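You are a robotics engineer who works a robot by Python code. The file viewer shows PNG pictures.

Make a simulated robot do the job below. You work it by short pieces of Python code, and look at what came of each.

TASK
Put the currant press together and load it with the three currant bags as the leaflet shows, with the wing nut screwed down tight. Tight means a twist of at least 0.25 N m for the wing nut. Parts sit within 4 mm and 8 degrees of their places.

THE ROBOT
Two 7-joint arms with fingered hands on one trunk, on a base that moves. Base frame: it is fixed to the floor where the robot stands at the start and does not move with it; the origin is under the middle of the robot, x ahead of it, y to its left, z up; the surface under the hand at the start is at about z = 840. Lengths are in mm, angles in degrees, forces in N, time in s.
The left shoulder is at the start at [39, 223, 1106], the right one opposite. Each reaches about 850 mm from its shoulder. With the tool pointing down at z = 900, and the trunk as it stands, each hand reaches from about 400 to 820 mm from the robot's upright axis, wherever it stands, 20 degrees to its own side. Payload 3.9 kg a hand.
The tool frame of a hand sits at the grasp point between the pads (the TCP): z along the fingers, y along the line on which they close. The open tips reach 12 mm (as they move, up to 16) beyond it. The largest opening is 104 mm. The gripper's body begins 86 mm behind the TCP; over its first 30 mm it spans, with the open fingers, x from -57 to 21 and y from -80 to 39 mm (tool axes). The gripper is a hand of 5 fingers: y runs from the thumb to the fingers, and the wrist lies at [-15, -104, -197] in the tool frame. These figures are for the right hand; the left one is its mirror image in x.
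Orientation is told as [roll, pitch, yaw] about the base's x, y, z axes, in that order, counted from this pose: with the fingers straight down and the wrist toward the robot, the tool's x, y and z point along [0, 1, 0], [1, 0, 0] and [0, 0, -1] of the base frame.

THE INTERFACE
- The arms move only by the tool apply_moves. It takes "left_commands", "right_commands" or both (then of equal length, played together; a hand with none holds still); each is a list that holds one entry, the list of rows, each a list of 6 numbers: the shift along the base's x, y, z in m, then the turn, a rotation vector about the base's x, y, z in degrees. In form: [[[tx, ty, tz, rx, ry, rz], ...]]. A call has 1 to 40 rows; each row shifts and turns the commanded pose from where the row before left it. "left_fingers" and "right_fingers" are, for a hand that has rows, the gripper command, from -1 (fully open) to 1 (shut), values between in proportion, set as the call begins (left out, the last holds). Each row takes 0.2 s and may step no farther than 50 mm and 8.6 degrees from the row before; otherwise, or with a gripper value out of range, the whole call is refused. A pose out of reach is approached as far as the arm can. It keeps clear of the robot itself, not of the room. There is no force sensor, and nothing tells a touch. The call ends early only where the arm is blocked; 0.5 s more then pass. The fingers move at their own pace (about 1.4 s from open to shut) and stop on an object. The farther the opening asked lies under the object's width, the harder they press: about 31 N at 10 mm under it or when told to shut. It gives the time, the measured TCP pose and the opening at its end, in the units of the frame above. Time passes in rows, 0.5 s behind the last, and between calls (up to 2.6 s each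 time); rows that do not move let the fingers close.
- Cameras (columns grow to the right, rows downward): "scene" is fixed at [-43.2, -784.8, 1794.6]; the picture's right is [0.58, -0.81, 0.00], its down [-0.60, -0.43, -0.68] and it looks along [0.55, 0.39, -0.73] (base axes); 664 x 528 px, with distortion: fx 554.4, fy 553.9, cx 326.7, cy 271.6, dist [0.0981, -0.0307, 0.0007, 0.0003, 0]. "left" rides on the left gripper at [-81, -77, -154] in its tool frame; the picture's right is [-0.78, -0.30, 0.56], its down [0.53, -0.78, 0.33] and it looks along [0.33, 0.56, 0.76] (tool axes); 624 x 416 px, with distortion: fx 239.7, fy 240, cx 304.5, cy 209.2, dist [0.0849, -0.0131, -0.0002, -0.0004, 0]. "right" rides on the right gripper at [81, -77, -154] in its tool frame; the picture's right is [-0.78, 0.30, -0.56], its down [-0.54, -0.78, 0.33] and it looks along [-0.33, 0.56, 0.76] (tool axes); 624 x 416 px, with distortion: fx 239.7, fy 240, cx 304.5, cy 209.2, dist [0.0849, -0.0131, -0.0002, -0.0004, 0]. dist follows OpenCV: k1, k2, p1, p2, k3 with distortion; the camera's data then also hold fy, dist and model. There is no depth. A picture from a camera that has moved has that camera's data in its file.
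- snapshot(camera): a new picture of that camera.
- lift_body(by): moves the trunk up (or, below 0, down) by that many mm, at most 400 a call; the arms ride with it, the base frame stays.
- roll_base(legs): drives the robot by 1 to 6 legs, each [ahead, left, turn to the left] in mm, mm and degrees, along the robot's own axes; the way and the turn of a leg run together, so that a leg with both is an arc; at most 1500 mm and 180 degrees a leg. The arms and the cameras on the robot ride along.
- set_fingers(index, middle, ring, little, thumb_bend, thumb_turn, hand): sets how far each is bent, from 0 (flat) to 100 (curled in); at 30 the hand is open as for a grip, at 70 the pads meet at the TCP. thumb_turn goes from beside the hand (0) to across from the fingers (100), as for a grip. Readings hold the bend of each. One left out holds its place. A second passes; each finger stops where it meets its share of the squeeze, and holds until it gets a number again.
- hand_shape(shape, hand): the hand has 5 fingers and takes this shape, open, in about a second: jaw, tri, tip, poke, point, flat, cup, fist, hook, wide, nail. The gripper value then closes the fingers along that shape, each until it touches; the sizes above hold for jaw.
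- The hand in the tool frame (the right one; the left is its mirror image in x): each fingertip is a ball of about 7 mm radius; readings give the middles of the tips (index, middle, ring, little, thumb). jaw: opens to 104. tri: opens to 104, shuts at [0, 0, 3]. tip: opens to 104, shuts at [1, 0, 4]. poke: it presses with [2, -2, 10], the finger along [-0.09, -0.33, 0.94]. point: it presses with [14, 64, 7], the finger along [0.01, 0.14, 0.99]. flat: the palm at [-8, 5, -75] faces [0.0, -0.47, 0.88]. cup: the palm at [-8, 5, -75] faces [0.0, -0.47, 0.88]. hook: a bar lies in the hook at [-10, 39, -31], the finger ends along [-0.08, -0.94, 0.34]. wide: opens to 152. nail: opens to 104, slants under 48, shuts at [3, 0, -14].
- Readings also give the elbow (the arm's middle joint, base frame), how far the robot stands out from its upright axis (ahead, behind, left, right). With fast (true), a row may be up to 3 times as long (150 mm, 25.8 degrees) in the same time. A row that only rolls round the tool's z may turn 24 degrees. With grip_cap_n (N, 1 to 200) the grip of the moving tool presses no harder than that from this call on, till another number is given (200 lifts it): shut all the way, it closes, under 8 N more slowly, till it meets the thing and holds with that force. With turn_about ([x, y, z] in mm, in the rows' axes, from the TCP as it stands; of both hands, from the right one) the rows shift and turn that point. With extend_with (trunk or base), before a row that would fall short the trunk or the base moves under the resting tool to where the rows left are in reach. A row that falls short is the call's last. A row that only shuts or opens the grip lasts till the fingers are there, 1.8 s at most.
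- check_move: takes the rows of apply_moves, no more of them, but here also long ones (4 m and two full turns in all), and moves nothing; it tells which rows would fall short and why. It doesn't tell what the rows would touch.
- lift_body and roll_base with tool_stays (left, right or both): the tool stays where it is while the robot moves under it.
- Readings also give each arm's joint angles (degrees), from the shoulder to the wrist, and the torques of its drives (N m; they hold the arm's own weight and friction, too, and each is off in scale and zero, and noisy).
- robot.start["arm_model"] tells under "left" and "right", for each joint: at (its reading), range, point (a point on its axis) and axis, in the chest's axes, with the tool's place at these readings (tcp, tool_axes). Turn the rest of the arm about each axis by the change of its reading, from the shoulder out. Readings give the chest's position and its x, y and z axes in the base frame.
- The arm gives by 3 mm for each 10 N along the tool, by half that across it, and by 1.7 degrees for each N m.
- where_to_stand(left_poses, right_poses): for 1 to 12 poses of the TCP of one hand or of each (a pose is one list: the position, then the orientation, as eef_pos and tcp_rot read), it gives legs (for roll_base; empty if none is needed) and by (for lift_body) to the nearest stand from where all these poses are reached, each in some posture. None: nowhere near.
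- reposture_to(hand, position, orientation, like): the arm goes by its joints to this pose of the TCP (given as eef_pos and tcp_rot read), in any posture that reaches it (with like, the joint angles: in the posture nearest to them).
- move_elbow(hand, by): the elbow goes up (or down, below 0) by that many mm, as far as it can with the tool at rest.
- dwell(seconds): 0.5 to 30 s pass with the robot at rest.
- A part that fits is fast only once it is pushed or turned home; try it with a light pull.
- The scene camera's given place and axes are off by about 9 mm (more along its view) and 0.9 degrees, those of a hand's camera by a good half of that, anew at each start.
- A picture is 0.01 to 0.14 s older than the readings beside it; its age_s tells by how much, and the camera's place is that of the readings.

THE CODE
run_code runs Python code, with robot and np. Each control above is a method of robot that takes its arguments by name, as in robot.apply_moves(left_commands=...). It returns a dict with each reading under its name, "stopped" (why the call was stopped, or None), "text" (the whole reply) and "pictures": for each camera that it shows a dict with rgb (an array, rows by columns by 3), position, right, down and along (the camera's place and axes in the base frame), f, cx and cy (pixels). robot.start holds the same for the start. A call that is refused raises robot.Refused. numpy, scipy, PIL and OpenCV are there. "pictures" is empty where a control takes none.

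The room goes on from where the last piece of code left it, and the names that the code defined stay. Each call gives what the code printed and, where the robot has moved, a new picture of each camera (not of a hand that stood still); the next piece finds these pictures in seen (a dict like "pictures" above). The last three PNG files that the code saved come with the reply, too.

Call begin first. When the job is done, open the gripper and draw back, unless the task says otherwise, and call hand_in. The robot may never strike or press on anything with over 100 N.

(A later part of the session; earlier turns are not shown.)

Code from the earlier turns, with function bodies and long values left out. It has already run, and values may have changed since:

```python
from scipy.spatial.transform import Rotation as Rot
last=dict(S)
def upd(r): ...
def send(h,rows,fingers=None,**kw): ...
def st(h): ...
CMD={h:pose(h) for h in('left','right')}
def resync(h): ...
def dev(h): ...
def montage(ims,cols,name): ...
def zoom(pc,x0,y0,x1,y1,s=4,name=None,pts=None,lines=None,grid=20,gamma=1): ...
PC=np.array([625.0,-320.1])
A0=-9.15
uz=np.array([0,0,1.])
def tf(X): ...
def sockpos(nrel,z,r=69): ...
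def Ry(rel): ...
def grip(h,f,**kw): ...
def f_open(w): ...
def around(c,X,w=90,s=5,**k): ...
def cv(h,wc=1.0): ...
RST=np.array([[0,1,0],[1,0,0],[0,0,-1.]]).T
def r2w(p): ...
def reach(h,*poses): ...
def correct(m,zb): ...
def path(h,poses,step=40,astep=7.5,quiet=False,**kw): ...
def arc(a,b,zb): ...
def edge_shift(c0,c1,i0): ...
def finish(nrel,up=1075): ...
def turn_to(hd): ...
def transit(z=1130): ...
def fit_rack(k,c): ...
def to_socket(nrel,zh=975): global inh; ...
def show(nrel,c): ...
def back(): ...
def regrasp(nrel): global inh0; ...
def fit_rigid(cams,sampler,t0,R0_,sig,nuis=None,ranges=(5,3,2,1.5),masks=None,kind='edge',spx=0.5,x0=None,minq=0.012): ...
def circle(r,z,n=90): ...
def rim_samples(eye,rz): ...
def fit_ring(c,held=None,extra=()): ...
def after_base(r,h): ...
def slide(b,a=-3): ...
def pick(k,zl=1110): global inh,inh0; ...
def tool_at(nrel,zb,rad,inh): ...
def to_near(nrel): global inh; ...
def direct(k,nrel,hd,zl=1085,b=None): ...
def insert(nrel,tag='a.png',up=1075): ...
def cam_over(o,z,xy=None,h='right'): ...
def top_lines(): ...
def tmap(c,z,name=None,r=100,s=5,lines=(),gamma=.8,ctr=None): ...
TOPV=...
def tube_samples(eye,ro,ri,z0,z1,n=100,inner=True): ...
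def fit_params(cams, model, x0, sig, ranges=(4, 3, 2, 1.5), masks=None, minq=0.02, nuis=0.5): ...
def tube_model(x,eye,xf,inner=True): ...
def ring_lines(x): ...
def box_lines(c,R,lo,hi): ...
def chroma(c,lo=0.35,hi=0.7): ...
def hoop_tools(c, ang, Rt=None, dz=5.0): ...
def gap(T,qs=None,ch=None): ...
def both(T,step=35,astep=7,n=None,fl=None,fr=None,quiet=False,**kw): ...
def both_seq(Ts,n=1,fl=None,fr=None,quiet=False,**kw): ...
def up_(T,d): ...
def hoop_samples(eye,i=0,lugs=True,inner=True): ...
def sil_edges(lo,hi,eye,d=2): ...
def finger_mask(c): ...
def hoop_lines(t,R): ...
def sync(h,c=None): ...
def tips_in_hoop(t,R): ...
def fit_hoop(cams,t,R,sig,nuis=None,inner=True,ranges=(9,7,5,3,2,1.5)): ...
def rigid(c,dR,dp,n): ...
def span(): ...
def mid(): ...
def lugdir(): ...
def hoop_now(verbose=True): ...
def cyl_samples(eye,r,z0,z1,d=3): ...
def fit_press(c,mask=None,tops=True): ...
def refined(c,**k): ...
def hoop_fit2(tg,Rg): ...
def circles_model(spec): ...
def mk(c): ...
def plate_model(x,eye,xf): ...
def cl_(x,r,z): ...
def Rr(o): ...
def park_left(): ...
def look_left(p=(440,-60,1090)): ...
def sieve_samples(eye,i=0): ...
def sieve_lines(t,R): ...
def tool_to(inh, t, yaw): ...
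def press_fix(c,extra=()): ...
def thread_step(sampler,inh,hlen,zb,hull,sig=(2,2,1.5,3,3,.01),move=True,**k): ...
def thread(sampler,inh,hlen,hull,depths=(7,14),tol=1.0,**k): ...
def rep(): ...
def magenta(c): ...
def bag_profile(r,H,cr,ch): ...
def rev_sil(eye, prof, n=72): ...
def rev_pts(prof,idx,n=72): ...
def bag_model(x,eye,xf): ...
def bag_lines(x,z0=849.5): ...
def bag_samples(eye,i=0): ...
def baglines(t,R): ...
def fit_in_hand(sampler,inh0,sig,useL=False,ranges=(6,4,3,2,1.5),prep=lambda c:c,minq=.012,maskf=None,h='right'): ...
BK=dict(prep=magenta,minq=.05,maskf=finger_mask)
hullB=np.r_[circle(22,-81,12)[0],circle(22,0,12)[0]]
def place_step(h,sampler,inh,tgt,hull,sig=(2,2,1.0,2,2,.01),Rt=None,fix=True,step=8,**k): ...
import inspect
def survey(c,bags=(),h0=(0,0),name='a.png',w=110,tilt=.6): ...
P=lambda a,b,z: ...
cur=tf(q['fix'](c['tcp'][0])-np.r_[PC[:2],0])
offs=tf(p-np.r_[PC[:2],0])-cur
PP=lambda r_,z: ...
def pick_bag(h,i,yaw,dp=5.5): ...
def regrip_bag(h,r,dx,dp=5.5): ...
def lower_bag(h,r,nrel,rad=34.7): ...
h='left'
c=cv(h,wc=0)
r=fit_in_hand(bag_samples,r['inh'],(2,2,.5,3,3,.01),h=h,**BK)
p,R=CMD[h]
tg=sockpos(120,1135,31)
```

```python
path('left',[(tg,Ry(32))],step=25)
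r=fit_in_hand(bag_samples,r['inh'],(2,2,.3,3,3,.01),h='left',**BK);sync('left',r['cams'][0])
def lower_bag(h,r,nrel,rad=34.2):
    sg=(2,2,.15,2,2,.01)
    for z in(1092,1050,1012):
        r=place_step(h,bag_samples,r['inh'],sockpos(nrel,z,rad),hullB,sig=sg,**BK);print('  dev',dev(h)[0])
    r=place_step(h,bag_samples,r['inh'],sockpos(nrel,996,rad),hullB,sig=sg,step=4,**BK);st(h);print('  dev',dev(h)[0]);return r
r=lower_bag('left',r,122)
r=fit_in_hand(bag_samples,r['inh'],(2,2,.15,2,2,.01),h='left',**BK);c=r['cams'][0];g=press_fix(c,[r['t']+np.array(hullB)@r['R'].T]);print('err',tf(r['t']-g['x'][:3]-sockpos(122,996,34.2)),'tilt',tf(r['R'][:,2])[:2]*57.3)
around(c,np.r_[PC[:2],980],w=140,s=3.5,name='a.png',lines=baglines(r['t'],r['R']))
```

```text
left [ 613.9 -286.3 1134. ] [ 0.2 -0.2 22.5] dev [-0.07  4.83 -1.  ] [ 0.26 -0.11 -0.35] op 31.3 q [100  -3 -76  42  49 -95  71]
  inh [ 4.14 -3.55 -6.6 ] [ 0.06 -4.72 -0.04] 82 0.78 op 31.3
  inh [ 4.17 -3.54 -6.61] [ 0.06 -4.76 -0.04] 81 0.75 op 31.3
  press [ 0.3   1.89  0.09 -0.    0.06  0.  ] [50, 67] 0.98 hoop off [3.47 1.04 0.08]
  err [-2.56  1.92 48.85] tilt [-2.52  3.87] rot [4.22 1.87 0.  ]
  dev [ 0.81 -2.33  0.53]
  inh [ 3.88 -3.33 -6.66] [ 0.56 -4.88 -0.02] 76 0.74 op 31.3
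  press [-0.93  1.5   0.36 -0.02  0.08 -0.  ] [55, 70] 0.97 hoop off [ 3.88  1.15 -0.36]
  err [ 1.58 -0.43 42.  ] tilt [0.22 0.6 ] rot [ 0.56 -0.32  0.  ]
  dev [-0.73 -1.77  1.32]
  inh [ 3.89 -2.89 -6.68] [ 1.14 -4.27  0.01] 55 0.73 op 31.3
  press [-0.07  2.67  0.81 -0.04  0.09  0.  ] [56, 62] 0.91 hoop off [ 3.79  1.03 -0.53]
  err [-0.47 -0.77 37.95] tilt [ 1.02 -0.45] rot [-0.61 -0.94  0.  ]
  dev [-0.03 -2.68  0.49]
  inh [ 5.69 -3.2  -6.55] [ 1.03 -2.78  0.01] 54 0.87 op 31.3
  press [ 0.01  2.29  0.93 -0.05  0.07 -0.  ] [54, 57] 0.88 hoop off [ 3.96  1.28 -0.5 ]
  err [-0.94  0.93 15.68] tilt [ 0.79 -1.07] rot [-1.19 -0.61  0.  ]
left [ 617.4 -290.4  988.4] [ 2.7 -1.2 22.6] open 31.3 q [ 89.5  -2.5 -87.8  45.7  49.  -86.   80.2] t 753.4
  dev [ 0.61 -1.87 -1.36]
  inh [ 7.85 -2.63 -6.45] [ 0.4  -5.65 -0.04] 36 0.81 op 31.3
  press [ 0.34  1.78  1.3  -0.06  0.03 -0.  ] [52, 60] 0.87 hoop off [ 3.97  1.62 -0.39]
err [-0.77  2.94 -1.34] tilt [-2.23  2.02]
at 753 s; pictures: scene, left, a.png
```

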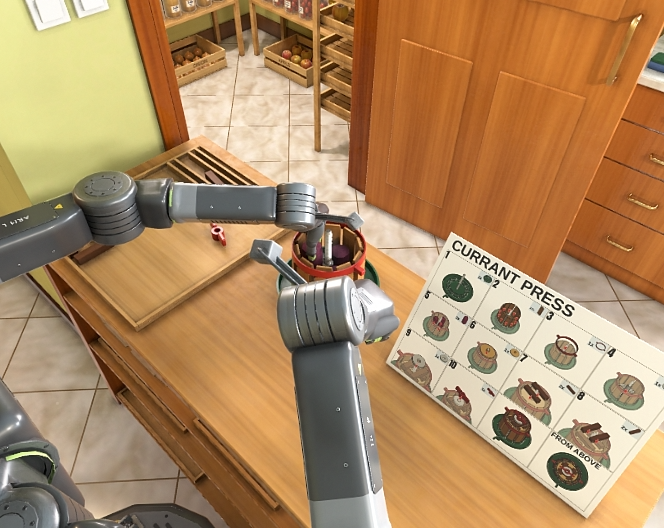

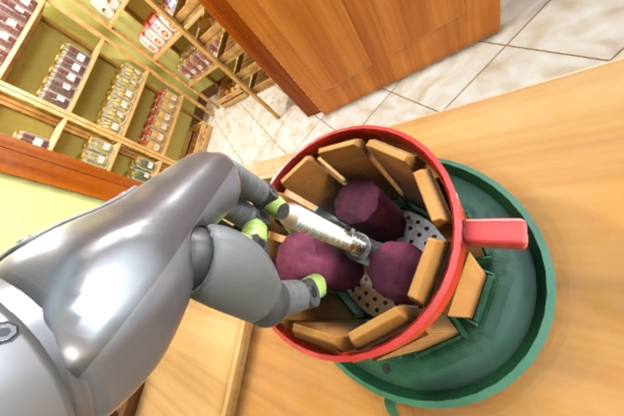

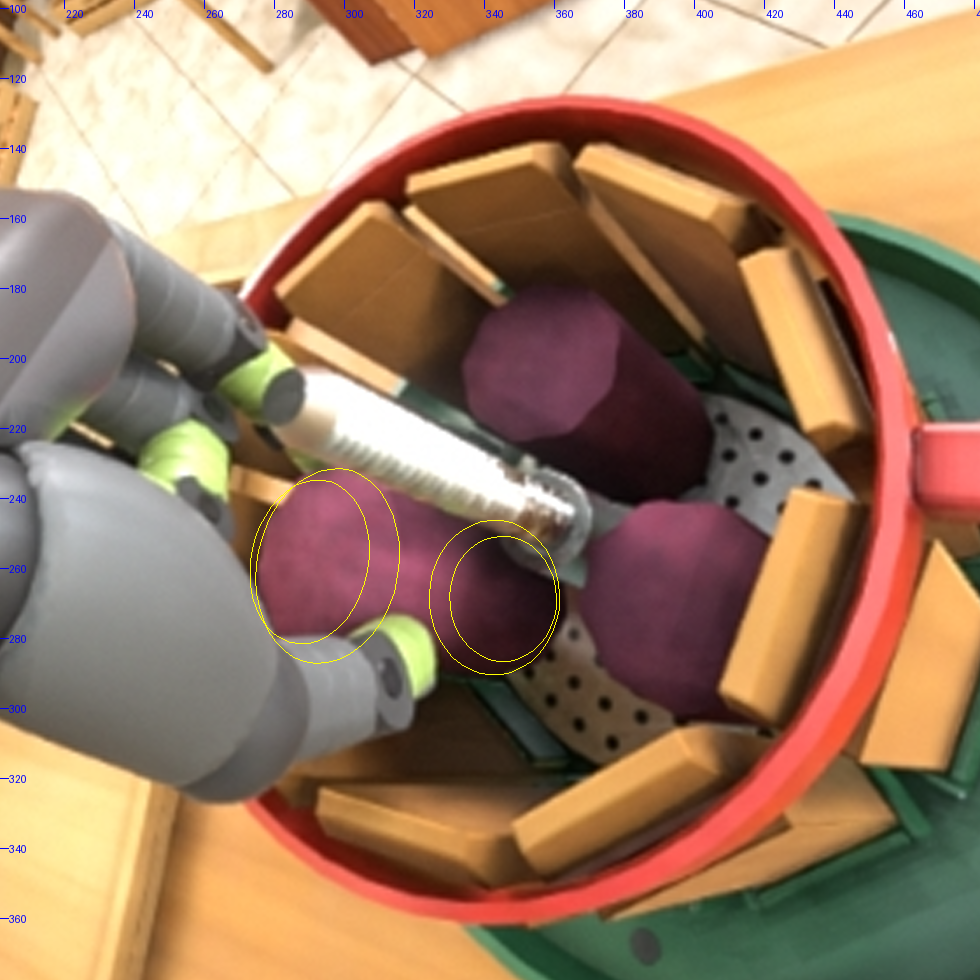

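```python
inh=(np.array([4.0,-3.4,-6.6]),Rot.from_rotvec([.4,-4.7,0],degrees=True).as_matrix()@RST)
def known_step(h,inh,tgt,hull,move=True,step=3):
    c=cv(h,wc=0);P_,R_=c['tcp'];t=P_+R_@inh[0];Rb=R_@inh[1];off=press_fix(c,[t+np.array(hull)@Rb.T])['x'][:3]*[1,1,0]
    dR=Rot.from_rotvec(np.cross(Rb[:,2],uz)).as_matrix();print(' err',tf(t-off-tgt),'tilt',tf(Rb[:,2])[:2]*57.3)
    if move: path(h,[(CMD[h][0]+np.array(tgt)+off+dR@(P_-t)-P_,dR@CMD[h][1])],step=step)
    return c,t,Rb
known_step('left',inh,sockpos(122,991,34.2),hullB)
known_step('left',inh,sockpos(122,986,34.2),hullB)
c,t,Rb=known_step('left',inh,sockpos(122,986,34.2),hullB,move=False)
around(c,np.r_[PC[:2],980],w=140,s=3.5,name='a.png',lines=baglines(t,Rb));print(last['left_bend'],last['left_fingertips'])
```

```text
press [ 0.59  1.08  0.94 -0.08  0.13  0.  ] [52, 46] 0.89 hoop off [ 3.55  1.29 -1.21]
 err [ 0.56 -0.66  4.59] tilt [-1.73  1.25]
left [ 615.3 -291.8  984.6] [ 4.9 -0.4 22.7] dev [-0.86 -4.19 -0.4 ] [-0.01  0.1   0.12] op 31.7 q [ 89  -4 -88  42  50 -86  78]
  press [-0.7   0.89  1.14 -0.07  0.08 -0.  ] [54, 58] 0.86 hoop off [ 4.13  1.51 -0.51]
 err [-0.22 -1.39  6.06] tilt [ 0.12 -0.09]
left [ 615.9 -289.5  979.8] [ 4.8 -0.5 22.7] dev [-0.72 -3.22  0.85] [0.04 0.07 0.12] op 31.7 q [ 89  -4 -88  42  49 -86  78]
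  press [-0.89  0.96  1.3  -0.08  0.13 -0.  ] [52, 43] 0.84 hoop off [ 3.49  1.18 -1.2 ]
 err [0.53 0.33 0.25] tilt [-0.01 -0.07]
[59.0, 100.0, 100.0, 100.0, 55.0, 100.0] [[0.1, 20.1, 3.4], [8.5, -2.7, -58.6], [25.1, -4.0, -63.9], [36.9, -4.8, -69.9], [-0.5, -26.7, 3.1]]
at 755 s; pictures: scene, left, a.png
```

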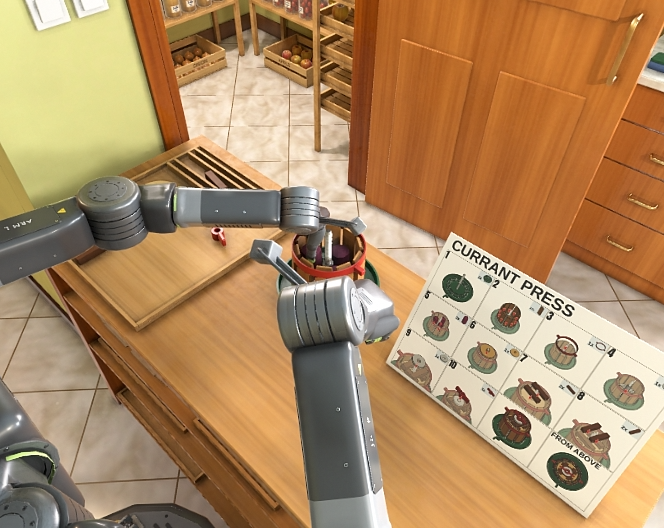

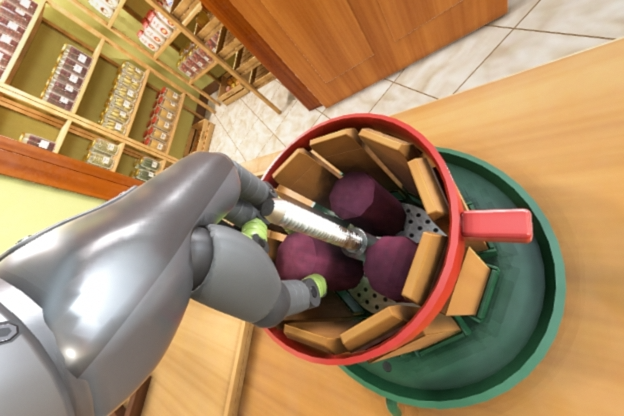

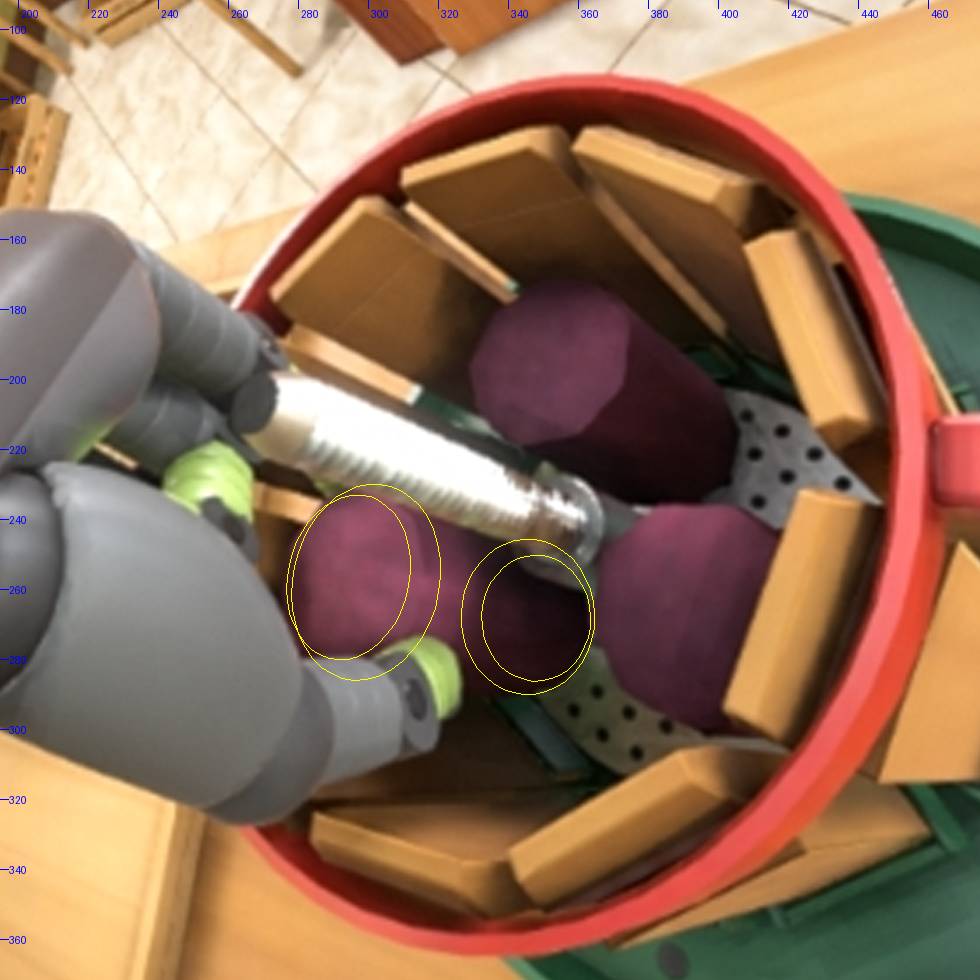

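```python
p,R=CMD['left'];path('left',[(p-[0,0,1.5],R)],step=2)
ims=[]
for b in (56,54):
    upd(robot.set_fingers(index=b,hand='left'));print(last['left_bend'],last['left_fingertips'][0],last['left_fingertips'][4])
    c=cv('left');ims.append(zoom(c,240,100,500,360,2))
montage(ims,2,'a.png')
```

```text
left [ 617.  -289.4  977. ] [ 4.8 -0.4 22.7] dev [ 0.38 -3.12 -0.45] [0.   0.16 0.12] op 31.7 q [ 89  -4 -88  42  49 -86  78]
[56.0, 100.0, 100.0, 100.0, 55.0, 100.0] [-5.1, 25.3, 4.1] [-0.5, -26.7, 3.1]
[54.0, 100.0, 100.0, 100.0, 56.0, 100.0] [-5.5, 27.9, 3.6] [-0.5, -26.7, 3.1]
at 758 s; pictures: scene, left, a.png
```

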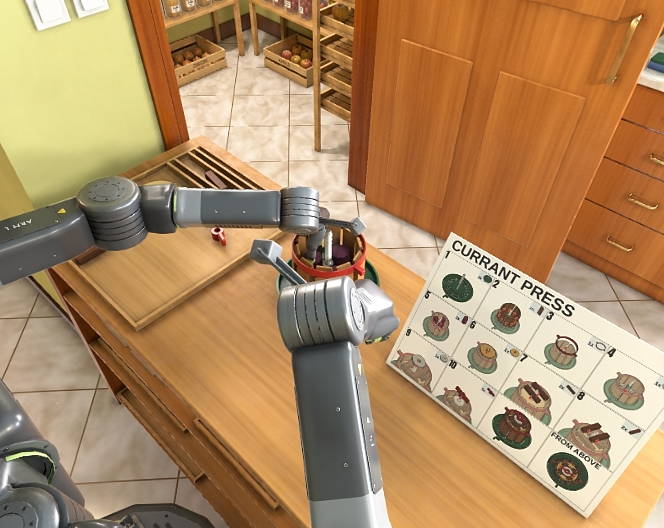

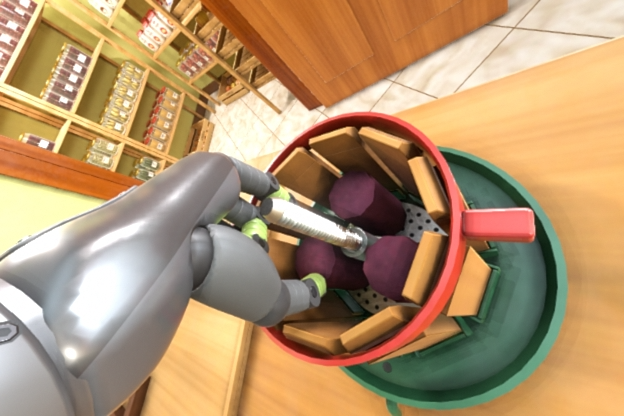

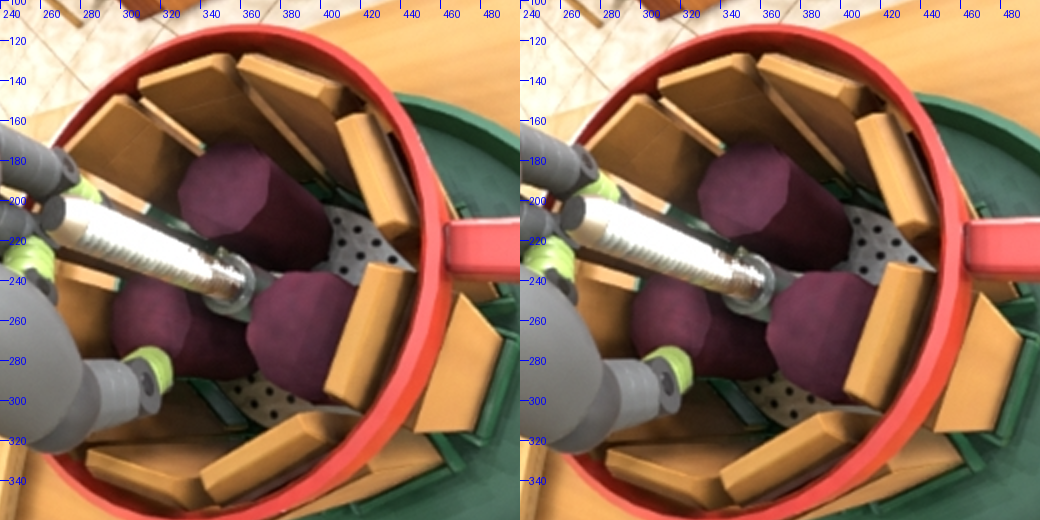

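```python
p,R=CMD['left'];path('left',[(p+[0,0,30],R)],step=8);path('left',[(p+[0,0,110],R)],step=20)
c=cv('left',wc=0);q,hh,bb=survey(c,[0,-120,120],(3,1),name='b.png')
path('left',[(r2w([470,230,1130]),Rr((-15,0,10)))])
print(reach('right',TOPV))
```

```text
left [ 617.  -288.2 1007.2] [ 4.8 -0.4 22.7] dev [ 0.38 -1.92 -0.25] [0.   0.16 0.12] op 40.0 q [ 91  -4 -86  43  50 -88  76]
left [ 615.2 -289.9 1088.4] [ 4.8 -0.4 22.7] dev [-1.42 -3.62  0.95] [0.   0.16 0.12] op 40.0 q [100  -6 -88  38  57 -92  72]
  press [ 0.01  0.98  1.36 -0.11  0.11 -0.  ] [55, 26] 1.0
hoop [  3.8   1.9 989.1] tilt [0.72 0.38] yaw -91.6 172 0.89
bag 0 err [2.66 2.09 0.21] tilt [-0.68  0.44] 35 0.77
bag -120 err [ 2.09 -0.63  0.  ] tilt [0.63 0.16] 26 1.0
bag 120 err [1.43 0.46 0.09] tilt [-0.62 -0.03] 55 0.84
left [ 463.7  -61.7 1128.9] [-15.3   0.    0.9] dev [-0.49 -2.54 -1.1 ] [-0.3 -0.  -0.1] op 40.0 q [ 93  62 -67 117  74 -83  69]
right hand would fall short: row 8, 9 (row 8: the arm is stretched; short by 14.0 mm and 1.0 degrees; no clear posture reaches the last pose from here; it does with the base 200.0 mm ahead and 0.0 to the left; it does with the tool turned by [1.0, -30.0, -5.0] degrees about the base axes; with extend_with the robot looks for a place from which the rows are in reach)
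False
at 763 s; pictures: scene, left, b.png
```

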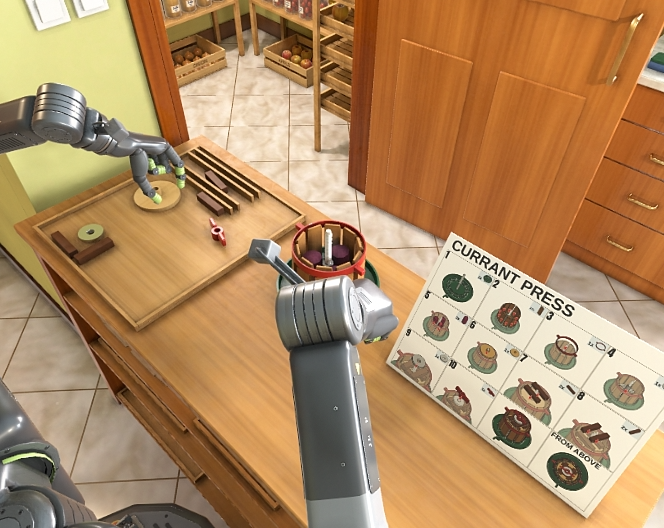

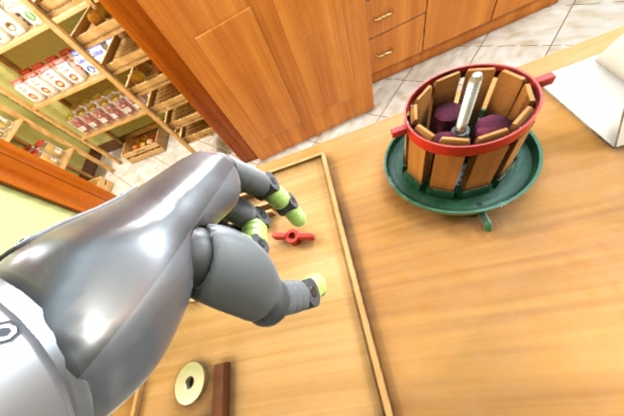

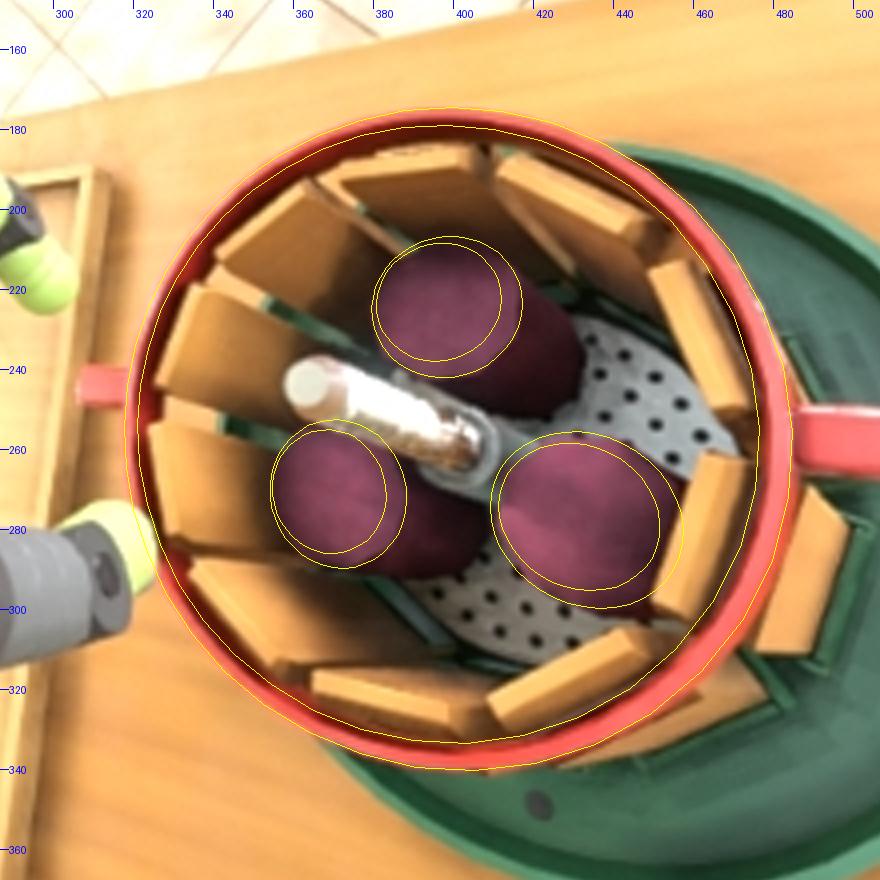

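```python
park_left()
slide(0);turn_to(10.6)
print(reach('right',TOPV));path('right',[(TOPV[0]+[0,0,40],TOPV[1]),TOPV])
c=cv('right');sync('right',c);q,hh,bb=survey(c,[0,-120,120],(3,1));TV1=q
tmap(q,960.5,'b.png',r=90,s=5,lines=[(np.array([sockpos(n_,960.5,35.5)+17*np.array([np.cos(a),np.sin(a),0]) for a in np.linspace(0,6.3,40)]),'cyan') for n_ in(0,120,-120)])
```

```text
base [-3.8, 0.6, -9.2] table frame [-3.85 -0.01] chest z 1189.8
base [-2.9, -1.0, 10.8] toward table -2.7 chest z 1191.1
True
right [ 668.4 -362.5 1107.5] [ 9.9 15.2  5. ] dev [-0.26  1.85 -2.34] [-0.11  0.19  0.03] op 29.8 q [ 98  46 -69  36  82 -88  -1]
  press [ 0.82  0.1  -0.33 -0.01  0.02  0.  ] [5, 29] 1.0
hoop [  3.41   1.54 989.4 ] tilt [ 0.82 -0.43] yaw -91.7 222 0.76
bag 0 err [1.6  1.34 0.01] tilt [-0.02 -0.01] 18 1.0
bag -120 err [ 1.41 -2.29  0.04] tilt [-0.02  0.01] 20 0.9
bag 120 err [ 0.99 -0.   -0.01] tilt [-0. -0.] 13 1.0
at 771 s; pictures: scene, right, left, a.png, b.png
```

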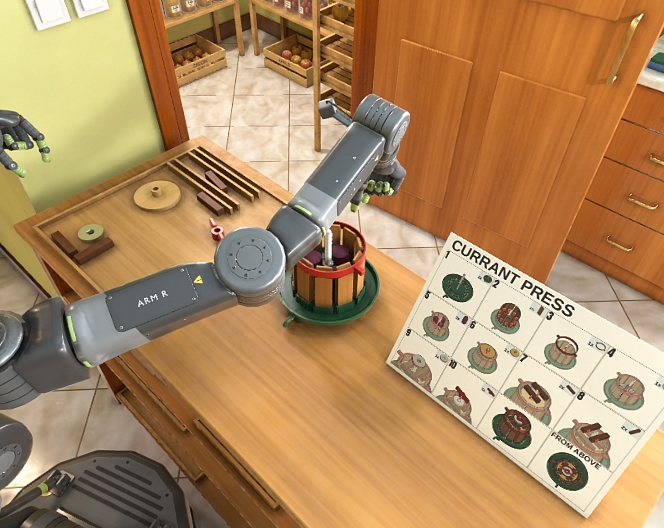

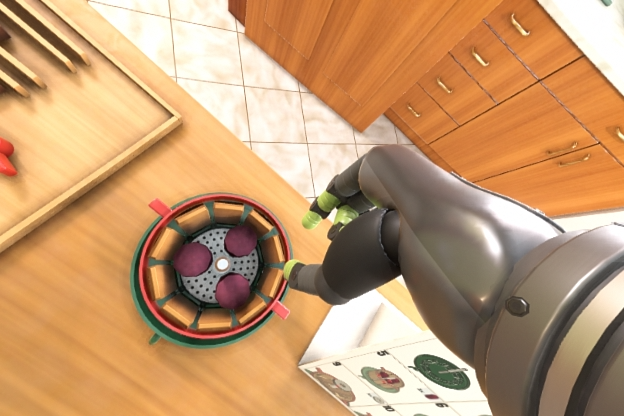

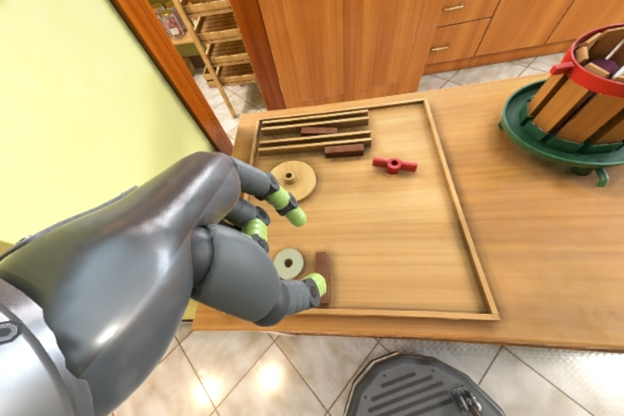

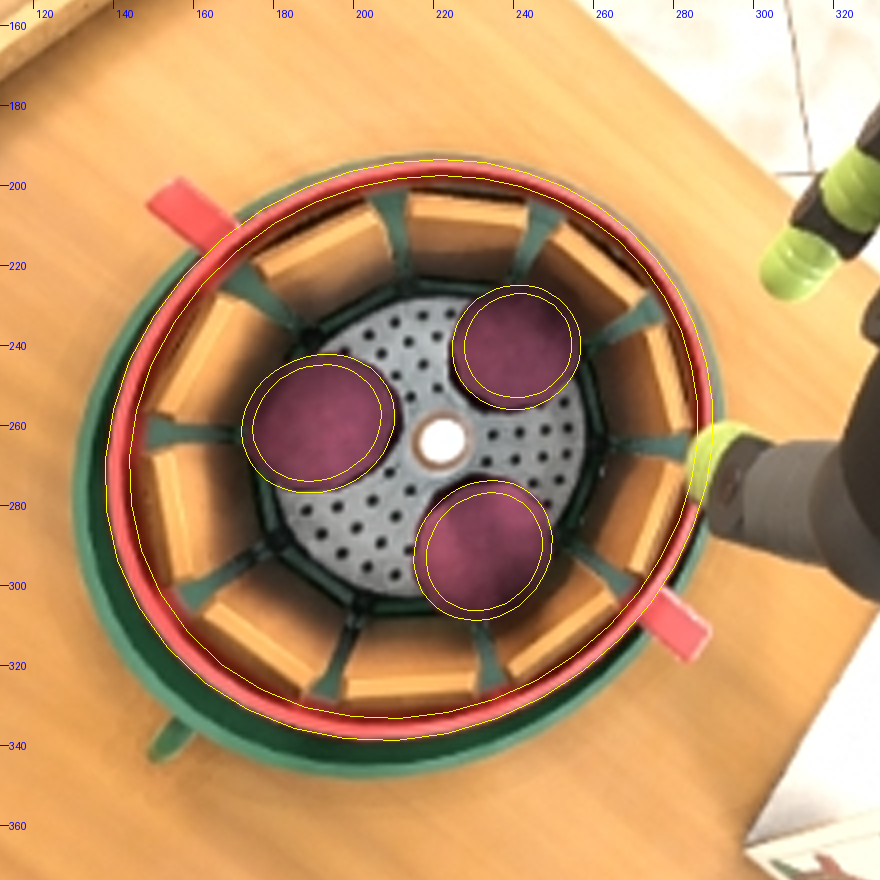

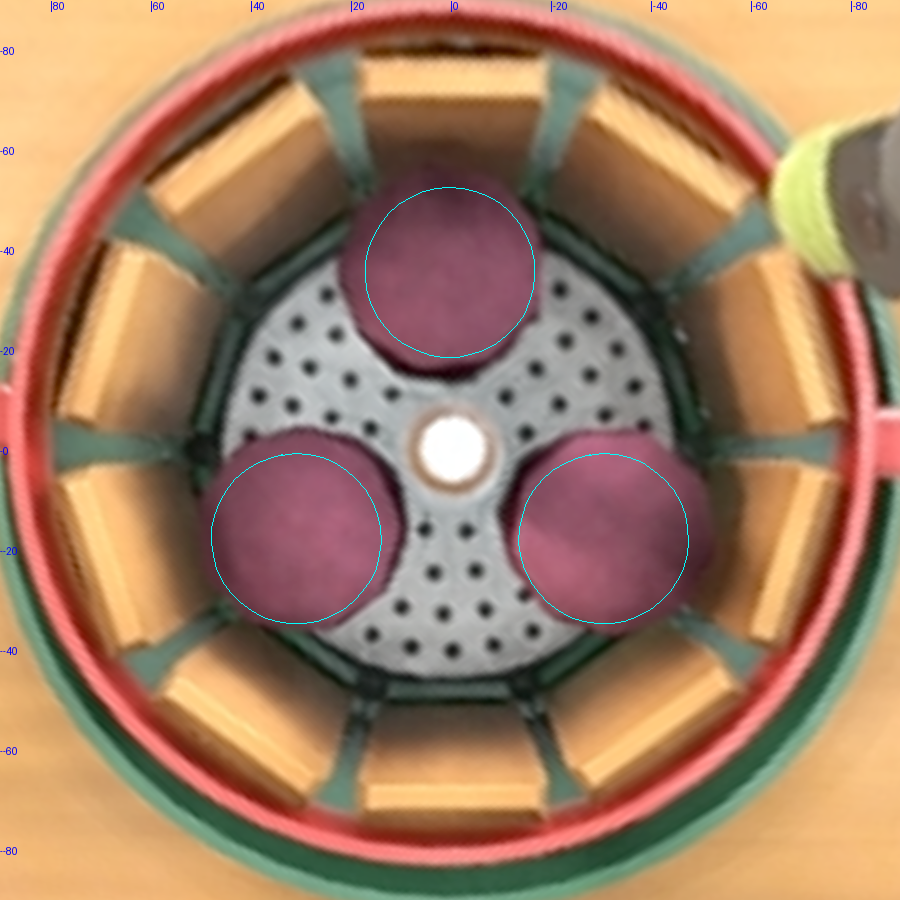

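```python
path('right',[(P(20,20,1130),Ry(50))],fingers=f_open(9));turn_to(42)
ang=22;d=np.array([np.cos(np.radians(ang)),np.sin(np.radians(ang))]);YW=100
print(reach('right',(P(96*d[0],96*d[1],1100),Ry(YW)),(P(96*d[0],96*d[1],994),Ry(YW))))
path('right',[(P(96*d[0],96*d[1],1100),Ry(YW)),(P(96*d[0],96*d[1],1022),Ry(YW))])
c=cv('right');sync('right',c);q,hh,bb=survey(c,[],(3,1),w=150)
p,R=CMD['right'];cur=tf(q['fix'](c['tcp'][0])-np.r_[PC[:2],0]);offs=tf(p-np.r_[PC[:2],0])-cur;print(cur,offs,last['right_fingertips'])
```

```text
right [ 647.2 -304.  1131.8] [-0.2  0.  40.6] dev [-0.73 -0.47  1.8 ] [-0.15 -0.13 -0.25] op 7.0 q [ 96  56 -68  61  95 -80 -24]
base [-0.7, 0.2, 42.3] toward table -0.7 chest z 1187.3
right hand would fall short: row 9 (row 9: the arm is stretched; short by 11.0 mm and 1.0 degrees; another posture of the arm reaches the last pose; with extend_with the robot looks for a place from which the rows are in reach)
False
right [ 718.9 -291.7 1100.6] [ 0.1  0.  90.9] dev [ 0.3   7.05 78.6 ] [-0.    0.1   0.05] op 7.0 q [ 112   65  -65    3   84 -112 -102]
Traceback (most recent call last):
  File "code135", line 4, in <module>
    path('right',[(P(96*d[0],96*d[1],1100),Ry(YW)),(P(96*d[0],96*d[1],1022),Ry(YW))])
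    ~~~~^^^^^^^^^^^^^^^^^^^^^^^^^^^^^^^^^^^^^^^^^^^^^^^^^^^^^^^^^^^^^^^^^^^^^^^^^^^^^
  File "code54", line 30, in path
    if r.get('stopped') or np.linalg.norm(dp)>8: raise RuntimeError('move fell short')
                                                 ^^^^^^^^^^^^^^^^^^^^^^^^^^^^^^^^^^^^^
RuntimeError: move fell short
at 778 s; pictures: scene, right, left
```

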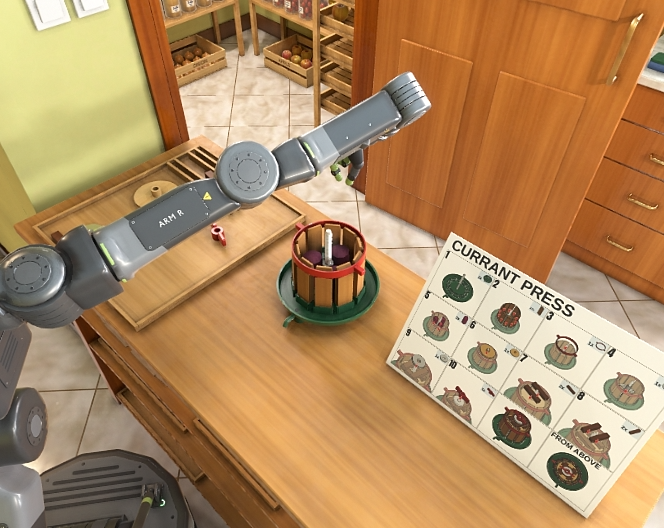

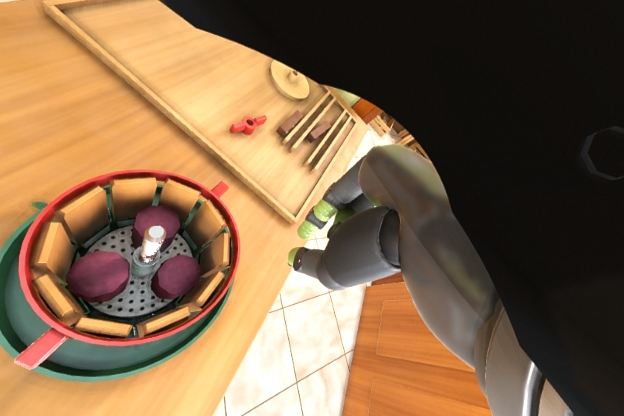

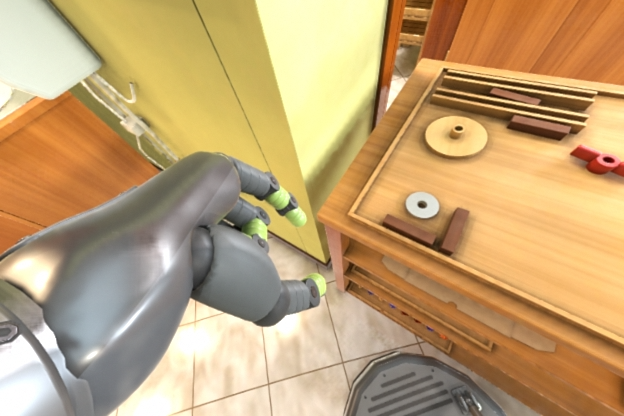

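```python
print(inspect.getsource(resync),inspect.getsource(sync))
print(last['text'][:600])
resync('right') if len(inspect.signature(resync).parameters) else resync()
path('right',[(P(70,25,1085),Ry(85))],step=20)
c=cv('right',wc=0);sync('right',c)
ang=15;d=np.array([np.cos(np.radians(ang)),np.sin(np.radians(ang))]);YW=93
print(reach('right',(P(95*d[0],95*d[1],1050),Ry(YW)),(P(95*d[0],95*d[1],994),Ry(YW))))
```

```text
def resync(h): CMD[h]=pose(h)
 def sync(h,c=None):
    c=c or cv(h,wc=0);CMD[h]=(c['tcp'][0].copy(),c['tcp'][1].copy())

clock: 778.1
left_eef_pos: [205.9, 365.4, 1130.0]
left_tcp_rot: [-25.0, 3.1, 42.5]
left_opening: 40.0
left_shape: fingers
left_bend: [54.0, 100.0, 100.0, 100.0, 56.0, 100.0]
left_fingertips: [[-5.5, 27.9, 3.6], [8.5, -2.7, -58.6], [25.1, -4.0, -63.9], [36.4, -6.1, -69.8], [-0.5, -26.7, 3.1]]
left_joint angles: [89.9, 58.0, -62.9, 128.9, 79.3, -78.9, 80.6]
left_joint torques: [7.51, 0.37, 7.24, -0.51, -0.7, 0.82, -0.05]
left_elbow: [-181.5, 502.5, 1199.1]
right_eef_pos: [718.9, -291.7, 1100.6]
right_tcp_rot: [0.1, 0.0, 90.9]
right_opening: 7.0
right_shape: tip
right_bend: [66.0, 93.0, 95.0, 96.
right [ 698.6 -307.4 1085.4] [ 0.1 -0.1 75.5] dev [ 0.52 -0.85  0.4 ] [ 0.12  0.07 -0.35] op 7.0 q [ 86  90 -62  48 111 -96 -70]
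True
at 780 s; pictures: scene, right
```

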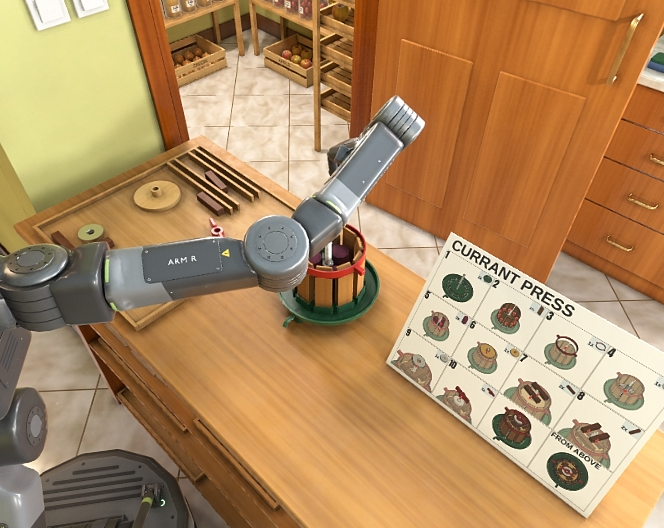

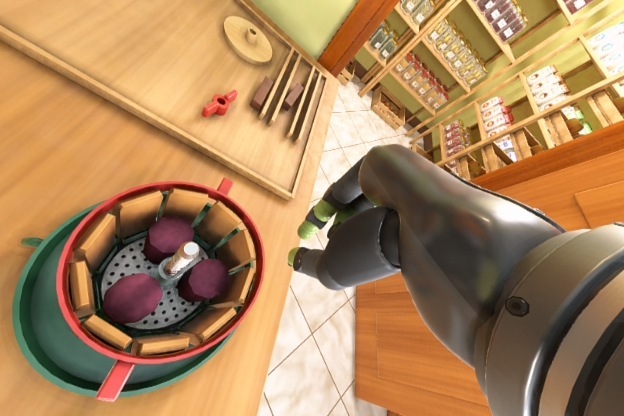

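```python
path('right',[(P(95*d[0],95*d[1],1050),Ry(YW)),(P(95*d[0],95*d[1],1018),Ry(YW))],step=20)
c=cv('right');q,hh,bb=survey(c,[],(3,1),w=150)
p,R=CMD['right'];cur=tf(q['fix'](c['tcp'][0])-np.r_[PC[:2],0]);offs=tf(p-np.r_[PC[:2],0])-cur;print(cur,offs,last['right_fingertips'])
PP=lambda r_,z:P(r_*d[0]+offs[0],r_*d[1]+offs[1],z+offs[2])
path('right',[(PP(95,994),Ry(YW))],step=8)
def hoop_push(r_):
    path('right',[(PP(89,994),Ry(YW))],step=4,quiet=True);path('right',[(PP(r_,994),Ry(YW))],step=1.5)
    c=cv('right');q,hh,bb=survey(c,[],(r_-83.5,0),w=150,name='b.png');print(tf(q['fix'](c['tcp'][0])-np.r_[PC[:2],0]))
    path('right',[(PP(89,994),Ry(YW))],step=1.5,quiet=True);path('right',[(PP(94,994),Ry(YW))],step=3,quiet=True)
    c=cv('right');q,hh,bb=survey(c,[],(1,0),w=150)
hoop_push(78.5)
```

```text
right [ 719.2 -310.  1018. ] [-0.1  0.  83.6] dev [-0.31  0.42  0.  ] [-0.01 -0.1  -0.25] op 7.0 q [ 79  82 -62  31 113 -97 -89]
  press [ 1.05  0.84 -0.27 -0.02  0.06  0.  ] [26, 14] 1.0
hoop [  3.45   1.43 989.15] tilt [ 0.2  -0.72] yaw -91.5 163 0.74
[  90.12   23.47 1018.27] [ 1.65  1.11 -0.27] [[1.2, 12.2, 4.3], [-9.1, -3.5, -47.9], [-24.8, -7.1, -55.0], [-37.2, -8.3, -62.7], [-0.3, -12.4, 3.4]]
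right [ 719.2 -309.6  992.9] [-0.1  0.  84.1] dev [-2.11 -0.02 -0.83] [-0.01 -0.1   0.25] op 7.0 q [ 74  81 -62  30 117 -94 -92]
right [ 705.7 -311.   993.6] [-0.1  0.  84.3] dev [ 0.81  0.26 -0.13] [-0.01 -0.1   0.45] op 9.2 q [ 68  87 -63  40 124 -90 -89]
  press [ 0.65  0.39 -0.53 -0.05  0.06  0.  ] [25, 29] 0.98
hoop [ -2.54  -0.49 991.64] tilt [1.1  1.31] yaw -91.7 115 0.69
[ 76.69  20.69 993.98]
  press [ 1.14  0.54 -0.41 -0.09  0.03 -0.  ] [25, 29] 0.96
hoop [  1.46   0.09 989.93] tilt [-0.82 -1.27] yaw -92.0 129 0.86
at 788 s; pictures: scene, right, b.png, a.png
```

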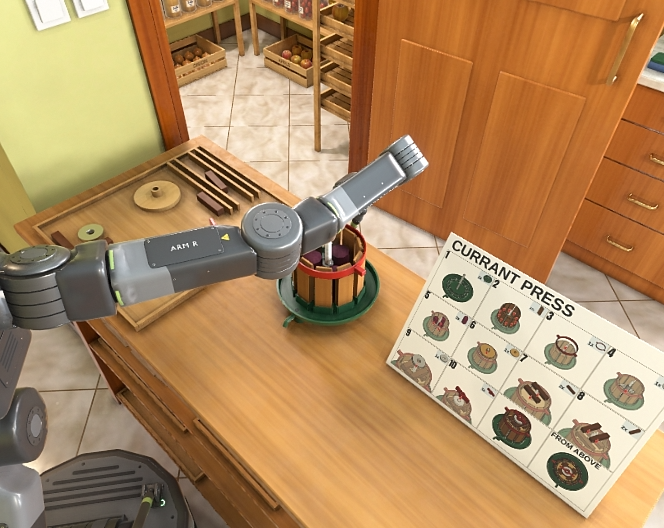

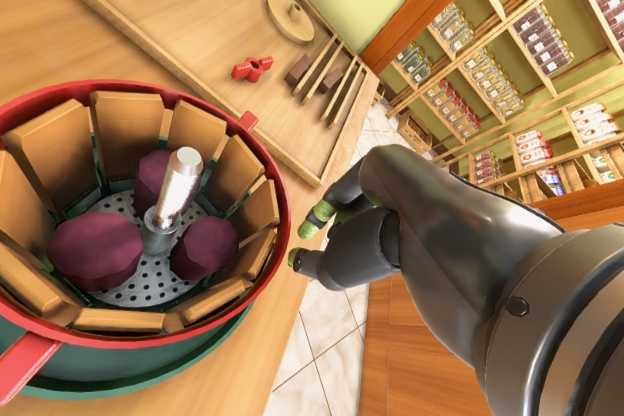

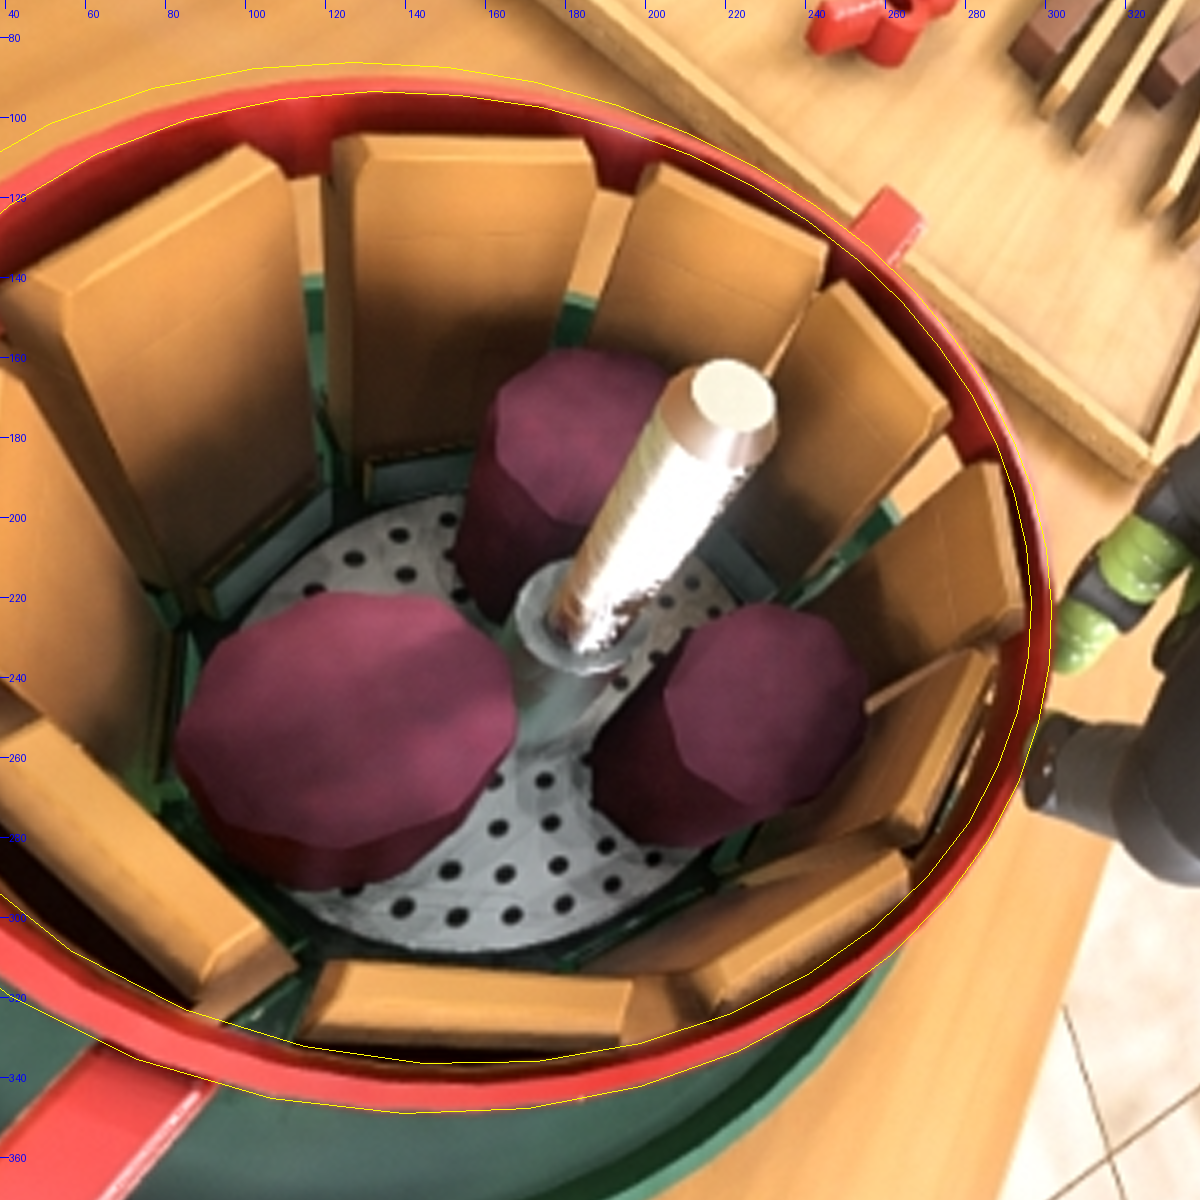

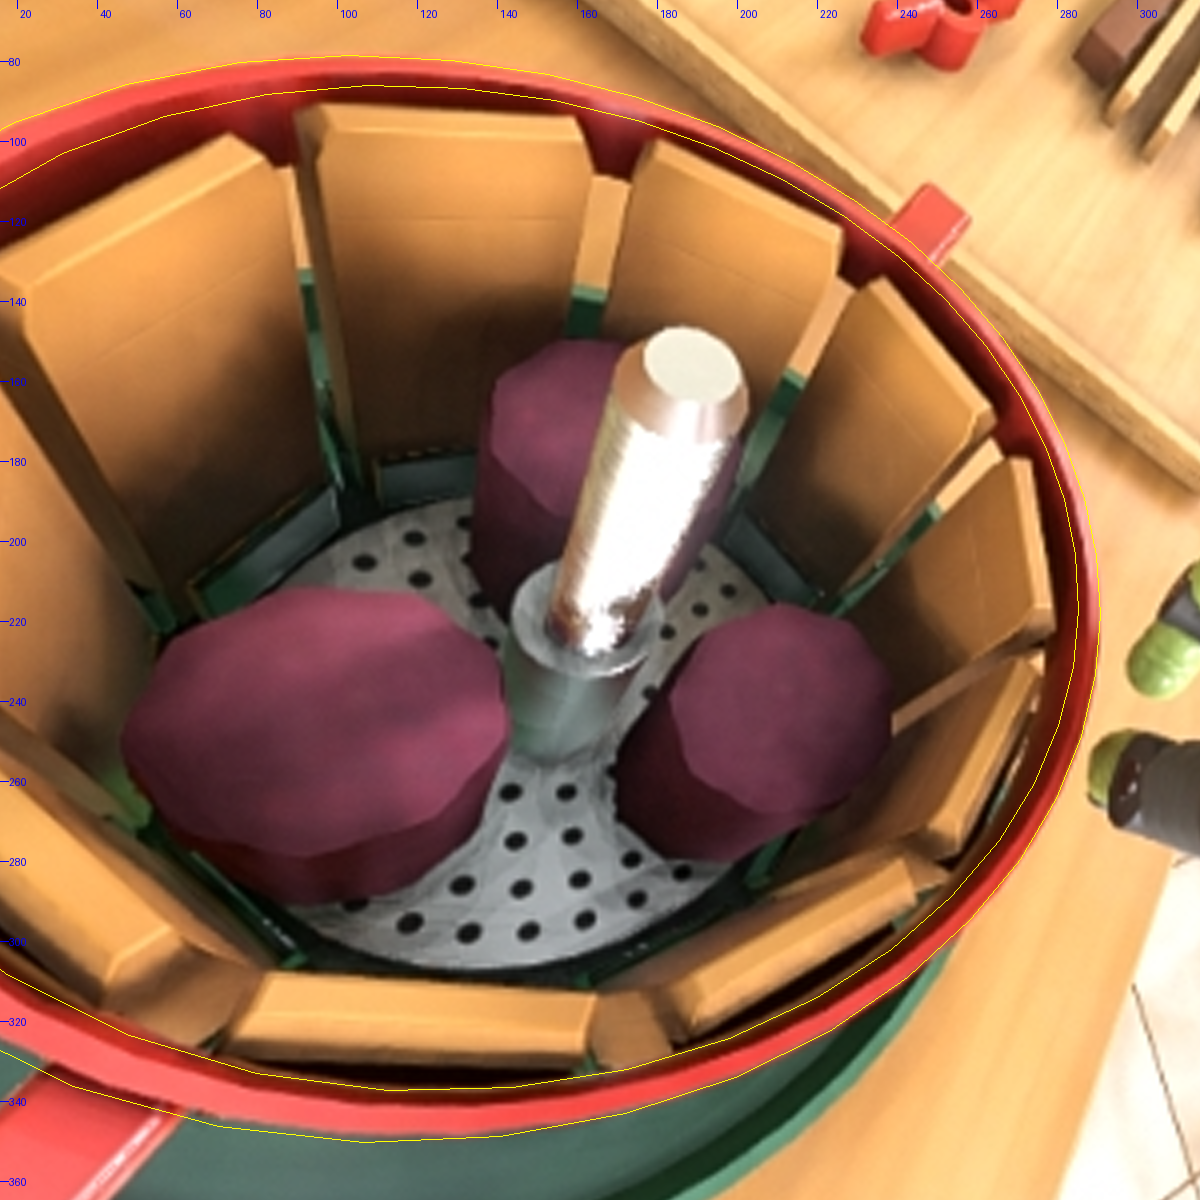

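```python
hoop_push(77.2)
path('right',[(PP(94,1030),Ry(YW)),(P(75,30,1080),Ry(88))],step=15)
c=cv('right');q,hh,bb=survey(c,[0,120,-120],(0,0),w=120)
circ=lambda r_,z:np.array([np.r_[PC[:2],z]+r_*np.array([np.cos(a),np.sin(a),0]) for a in np.linspace(0,6.3,80)])
tmap(q,1001,'b.png',r=90,s=5,lines=[(circ(58,1001),'cyan'),(circ(62,1001),'blue')])
```

```text
right [ 702.2 -310.4  993.8] [-0.1  0.  84.1] dev [-1.4   0.99  0.07] [-0.01 -0.1   0.25] op 9.1 q [ 66  88 -62  41 124 -90 -88]
  press [ 0.8   0.84 -0.35 -0.05  0.05  0.  ] [22, 30] 1.0
hoop [ -6.1    0.09 989.62] tilt [-0.31 -1.89] yaw -92.4 151 0.73
[ 74.38  20.14 994.1 ]
  press [ 0.98  0.93 -0.54 -0.05  0.04 -0.  ] [28, 29] 1.0
hoop [ -2.46  -0.53 991.4 ] tilt [ 0.84 -0.44] yaw -90.7 86 0.67
right [ 703.5 -302.7 1079. ] [-0.1  0.1 79. ] dev [-0.32 -0.29 -1.  ] [-0.12 -0.08  0.15] op 9.4 q [ 81  87 -56  44 109 -98 -74]
  press [ 0.93  1.42 -0.29  0.01  0.03  0.  ] [35, 13] 1.0
hoop [ -3.61   0.37 989.31] tilt [ 1.36 -0.62] yaw -90.9 173 0.69
bag 0 err [0.94 1.38 0.1 ] tilt [ 0.08 -0.21] 25 0.92
bag 120 err [1.35 0.37 0.1 ] tilt [-0.2  -0.01] 24 0.96
bag -120 err [ 2.19 -3.17  0.01] tilt [-0.85  0.  ] 39 0.9
at 796 s; pictures: scene, right, a.png, b.png
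```

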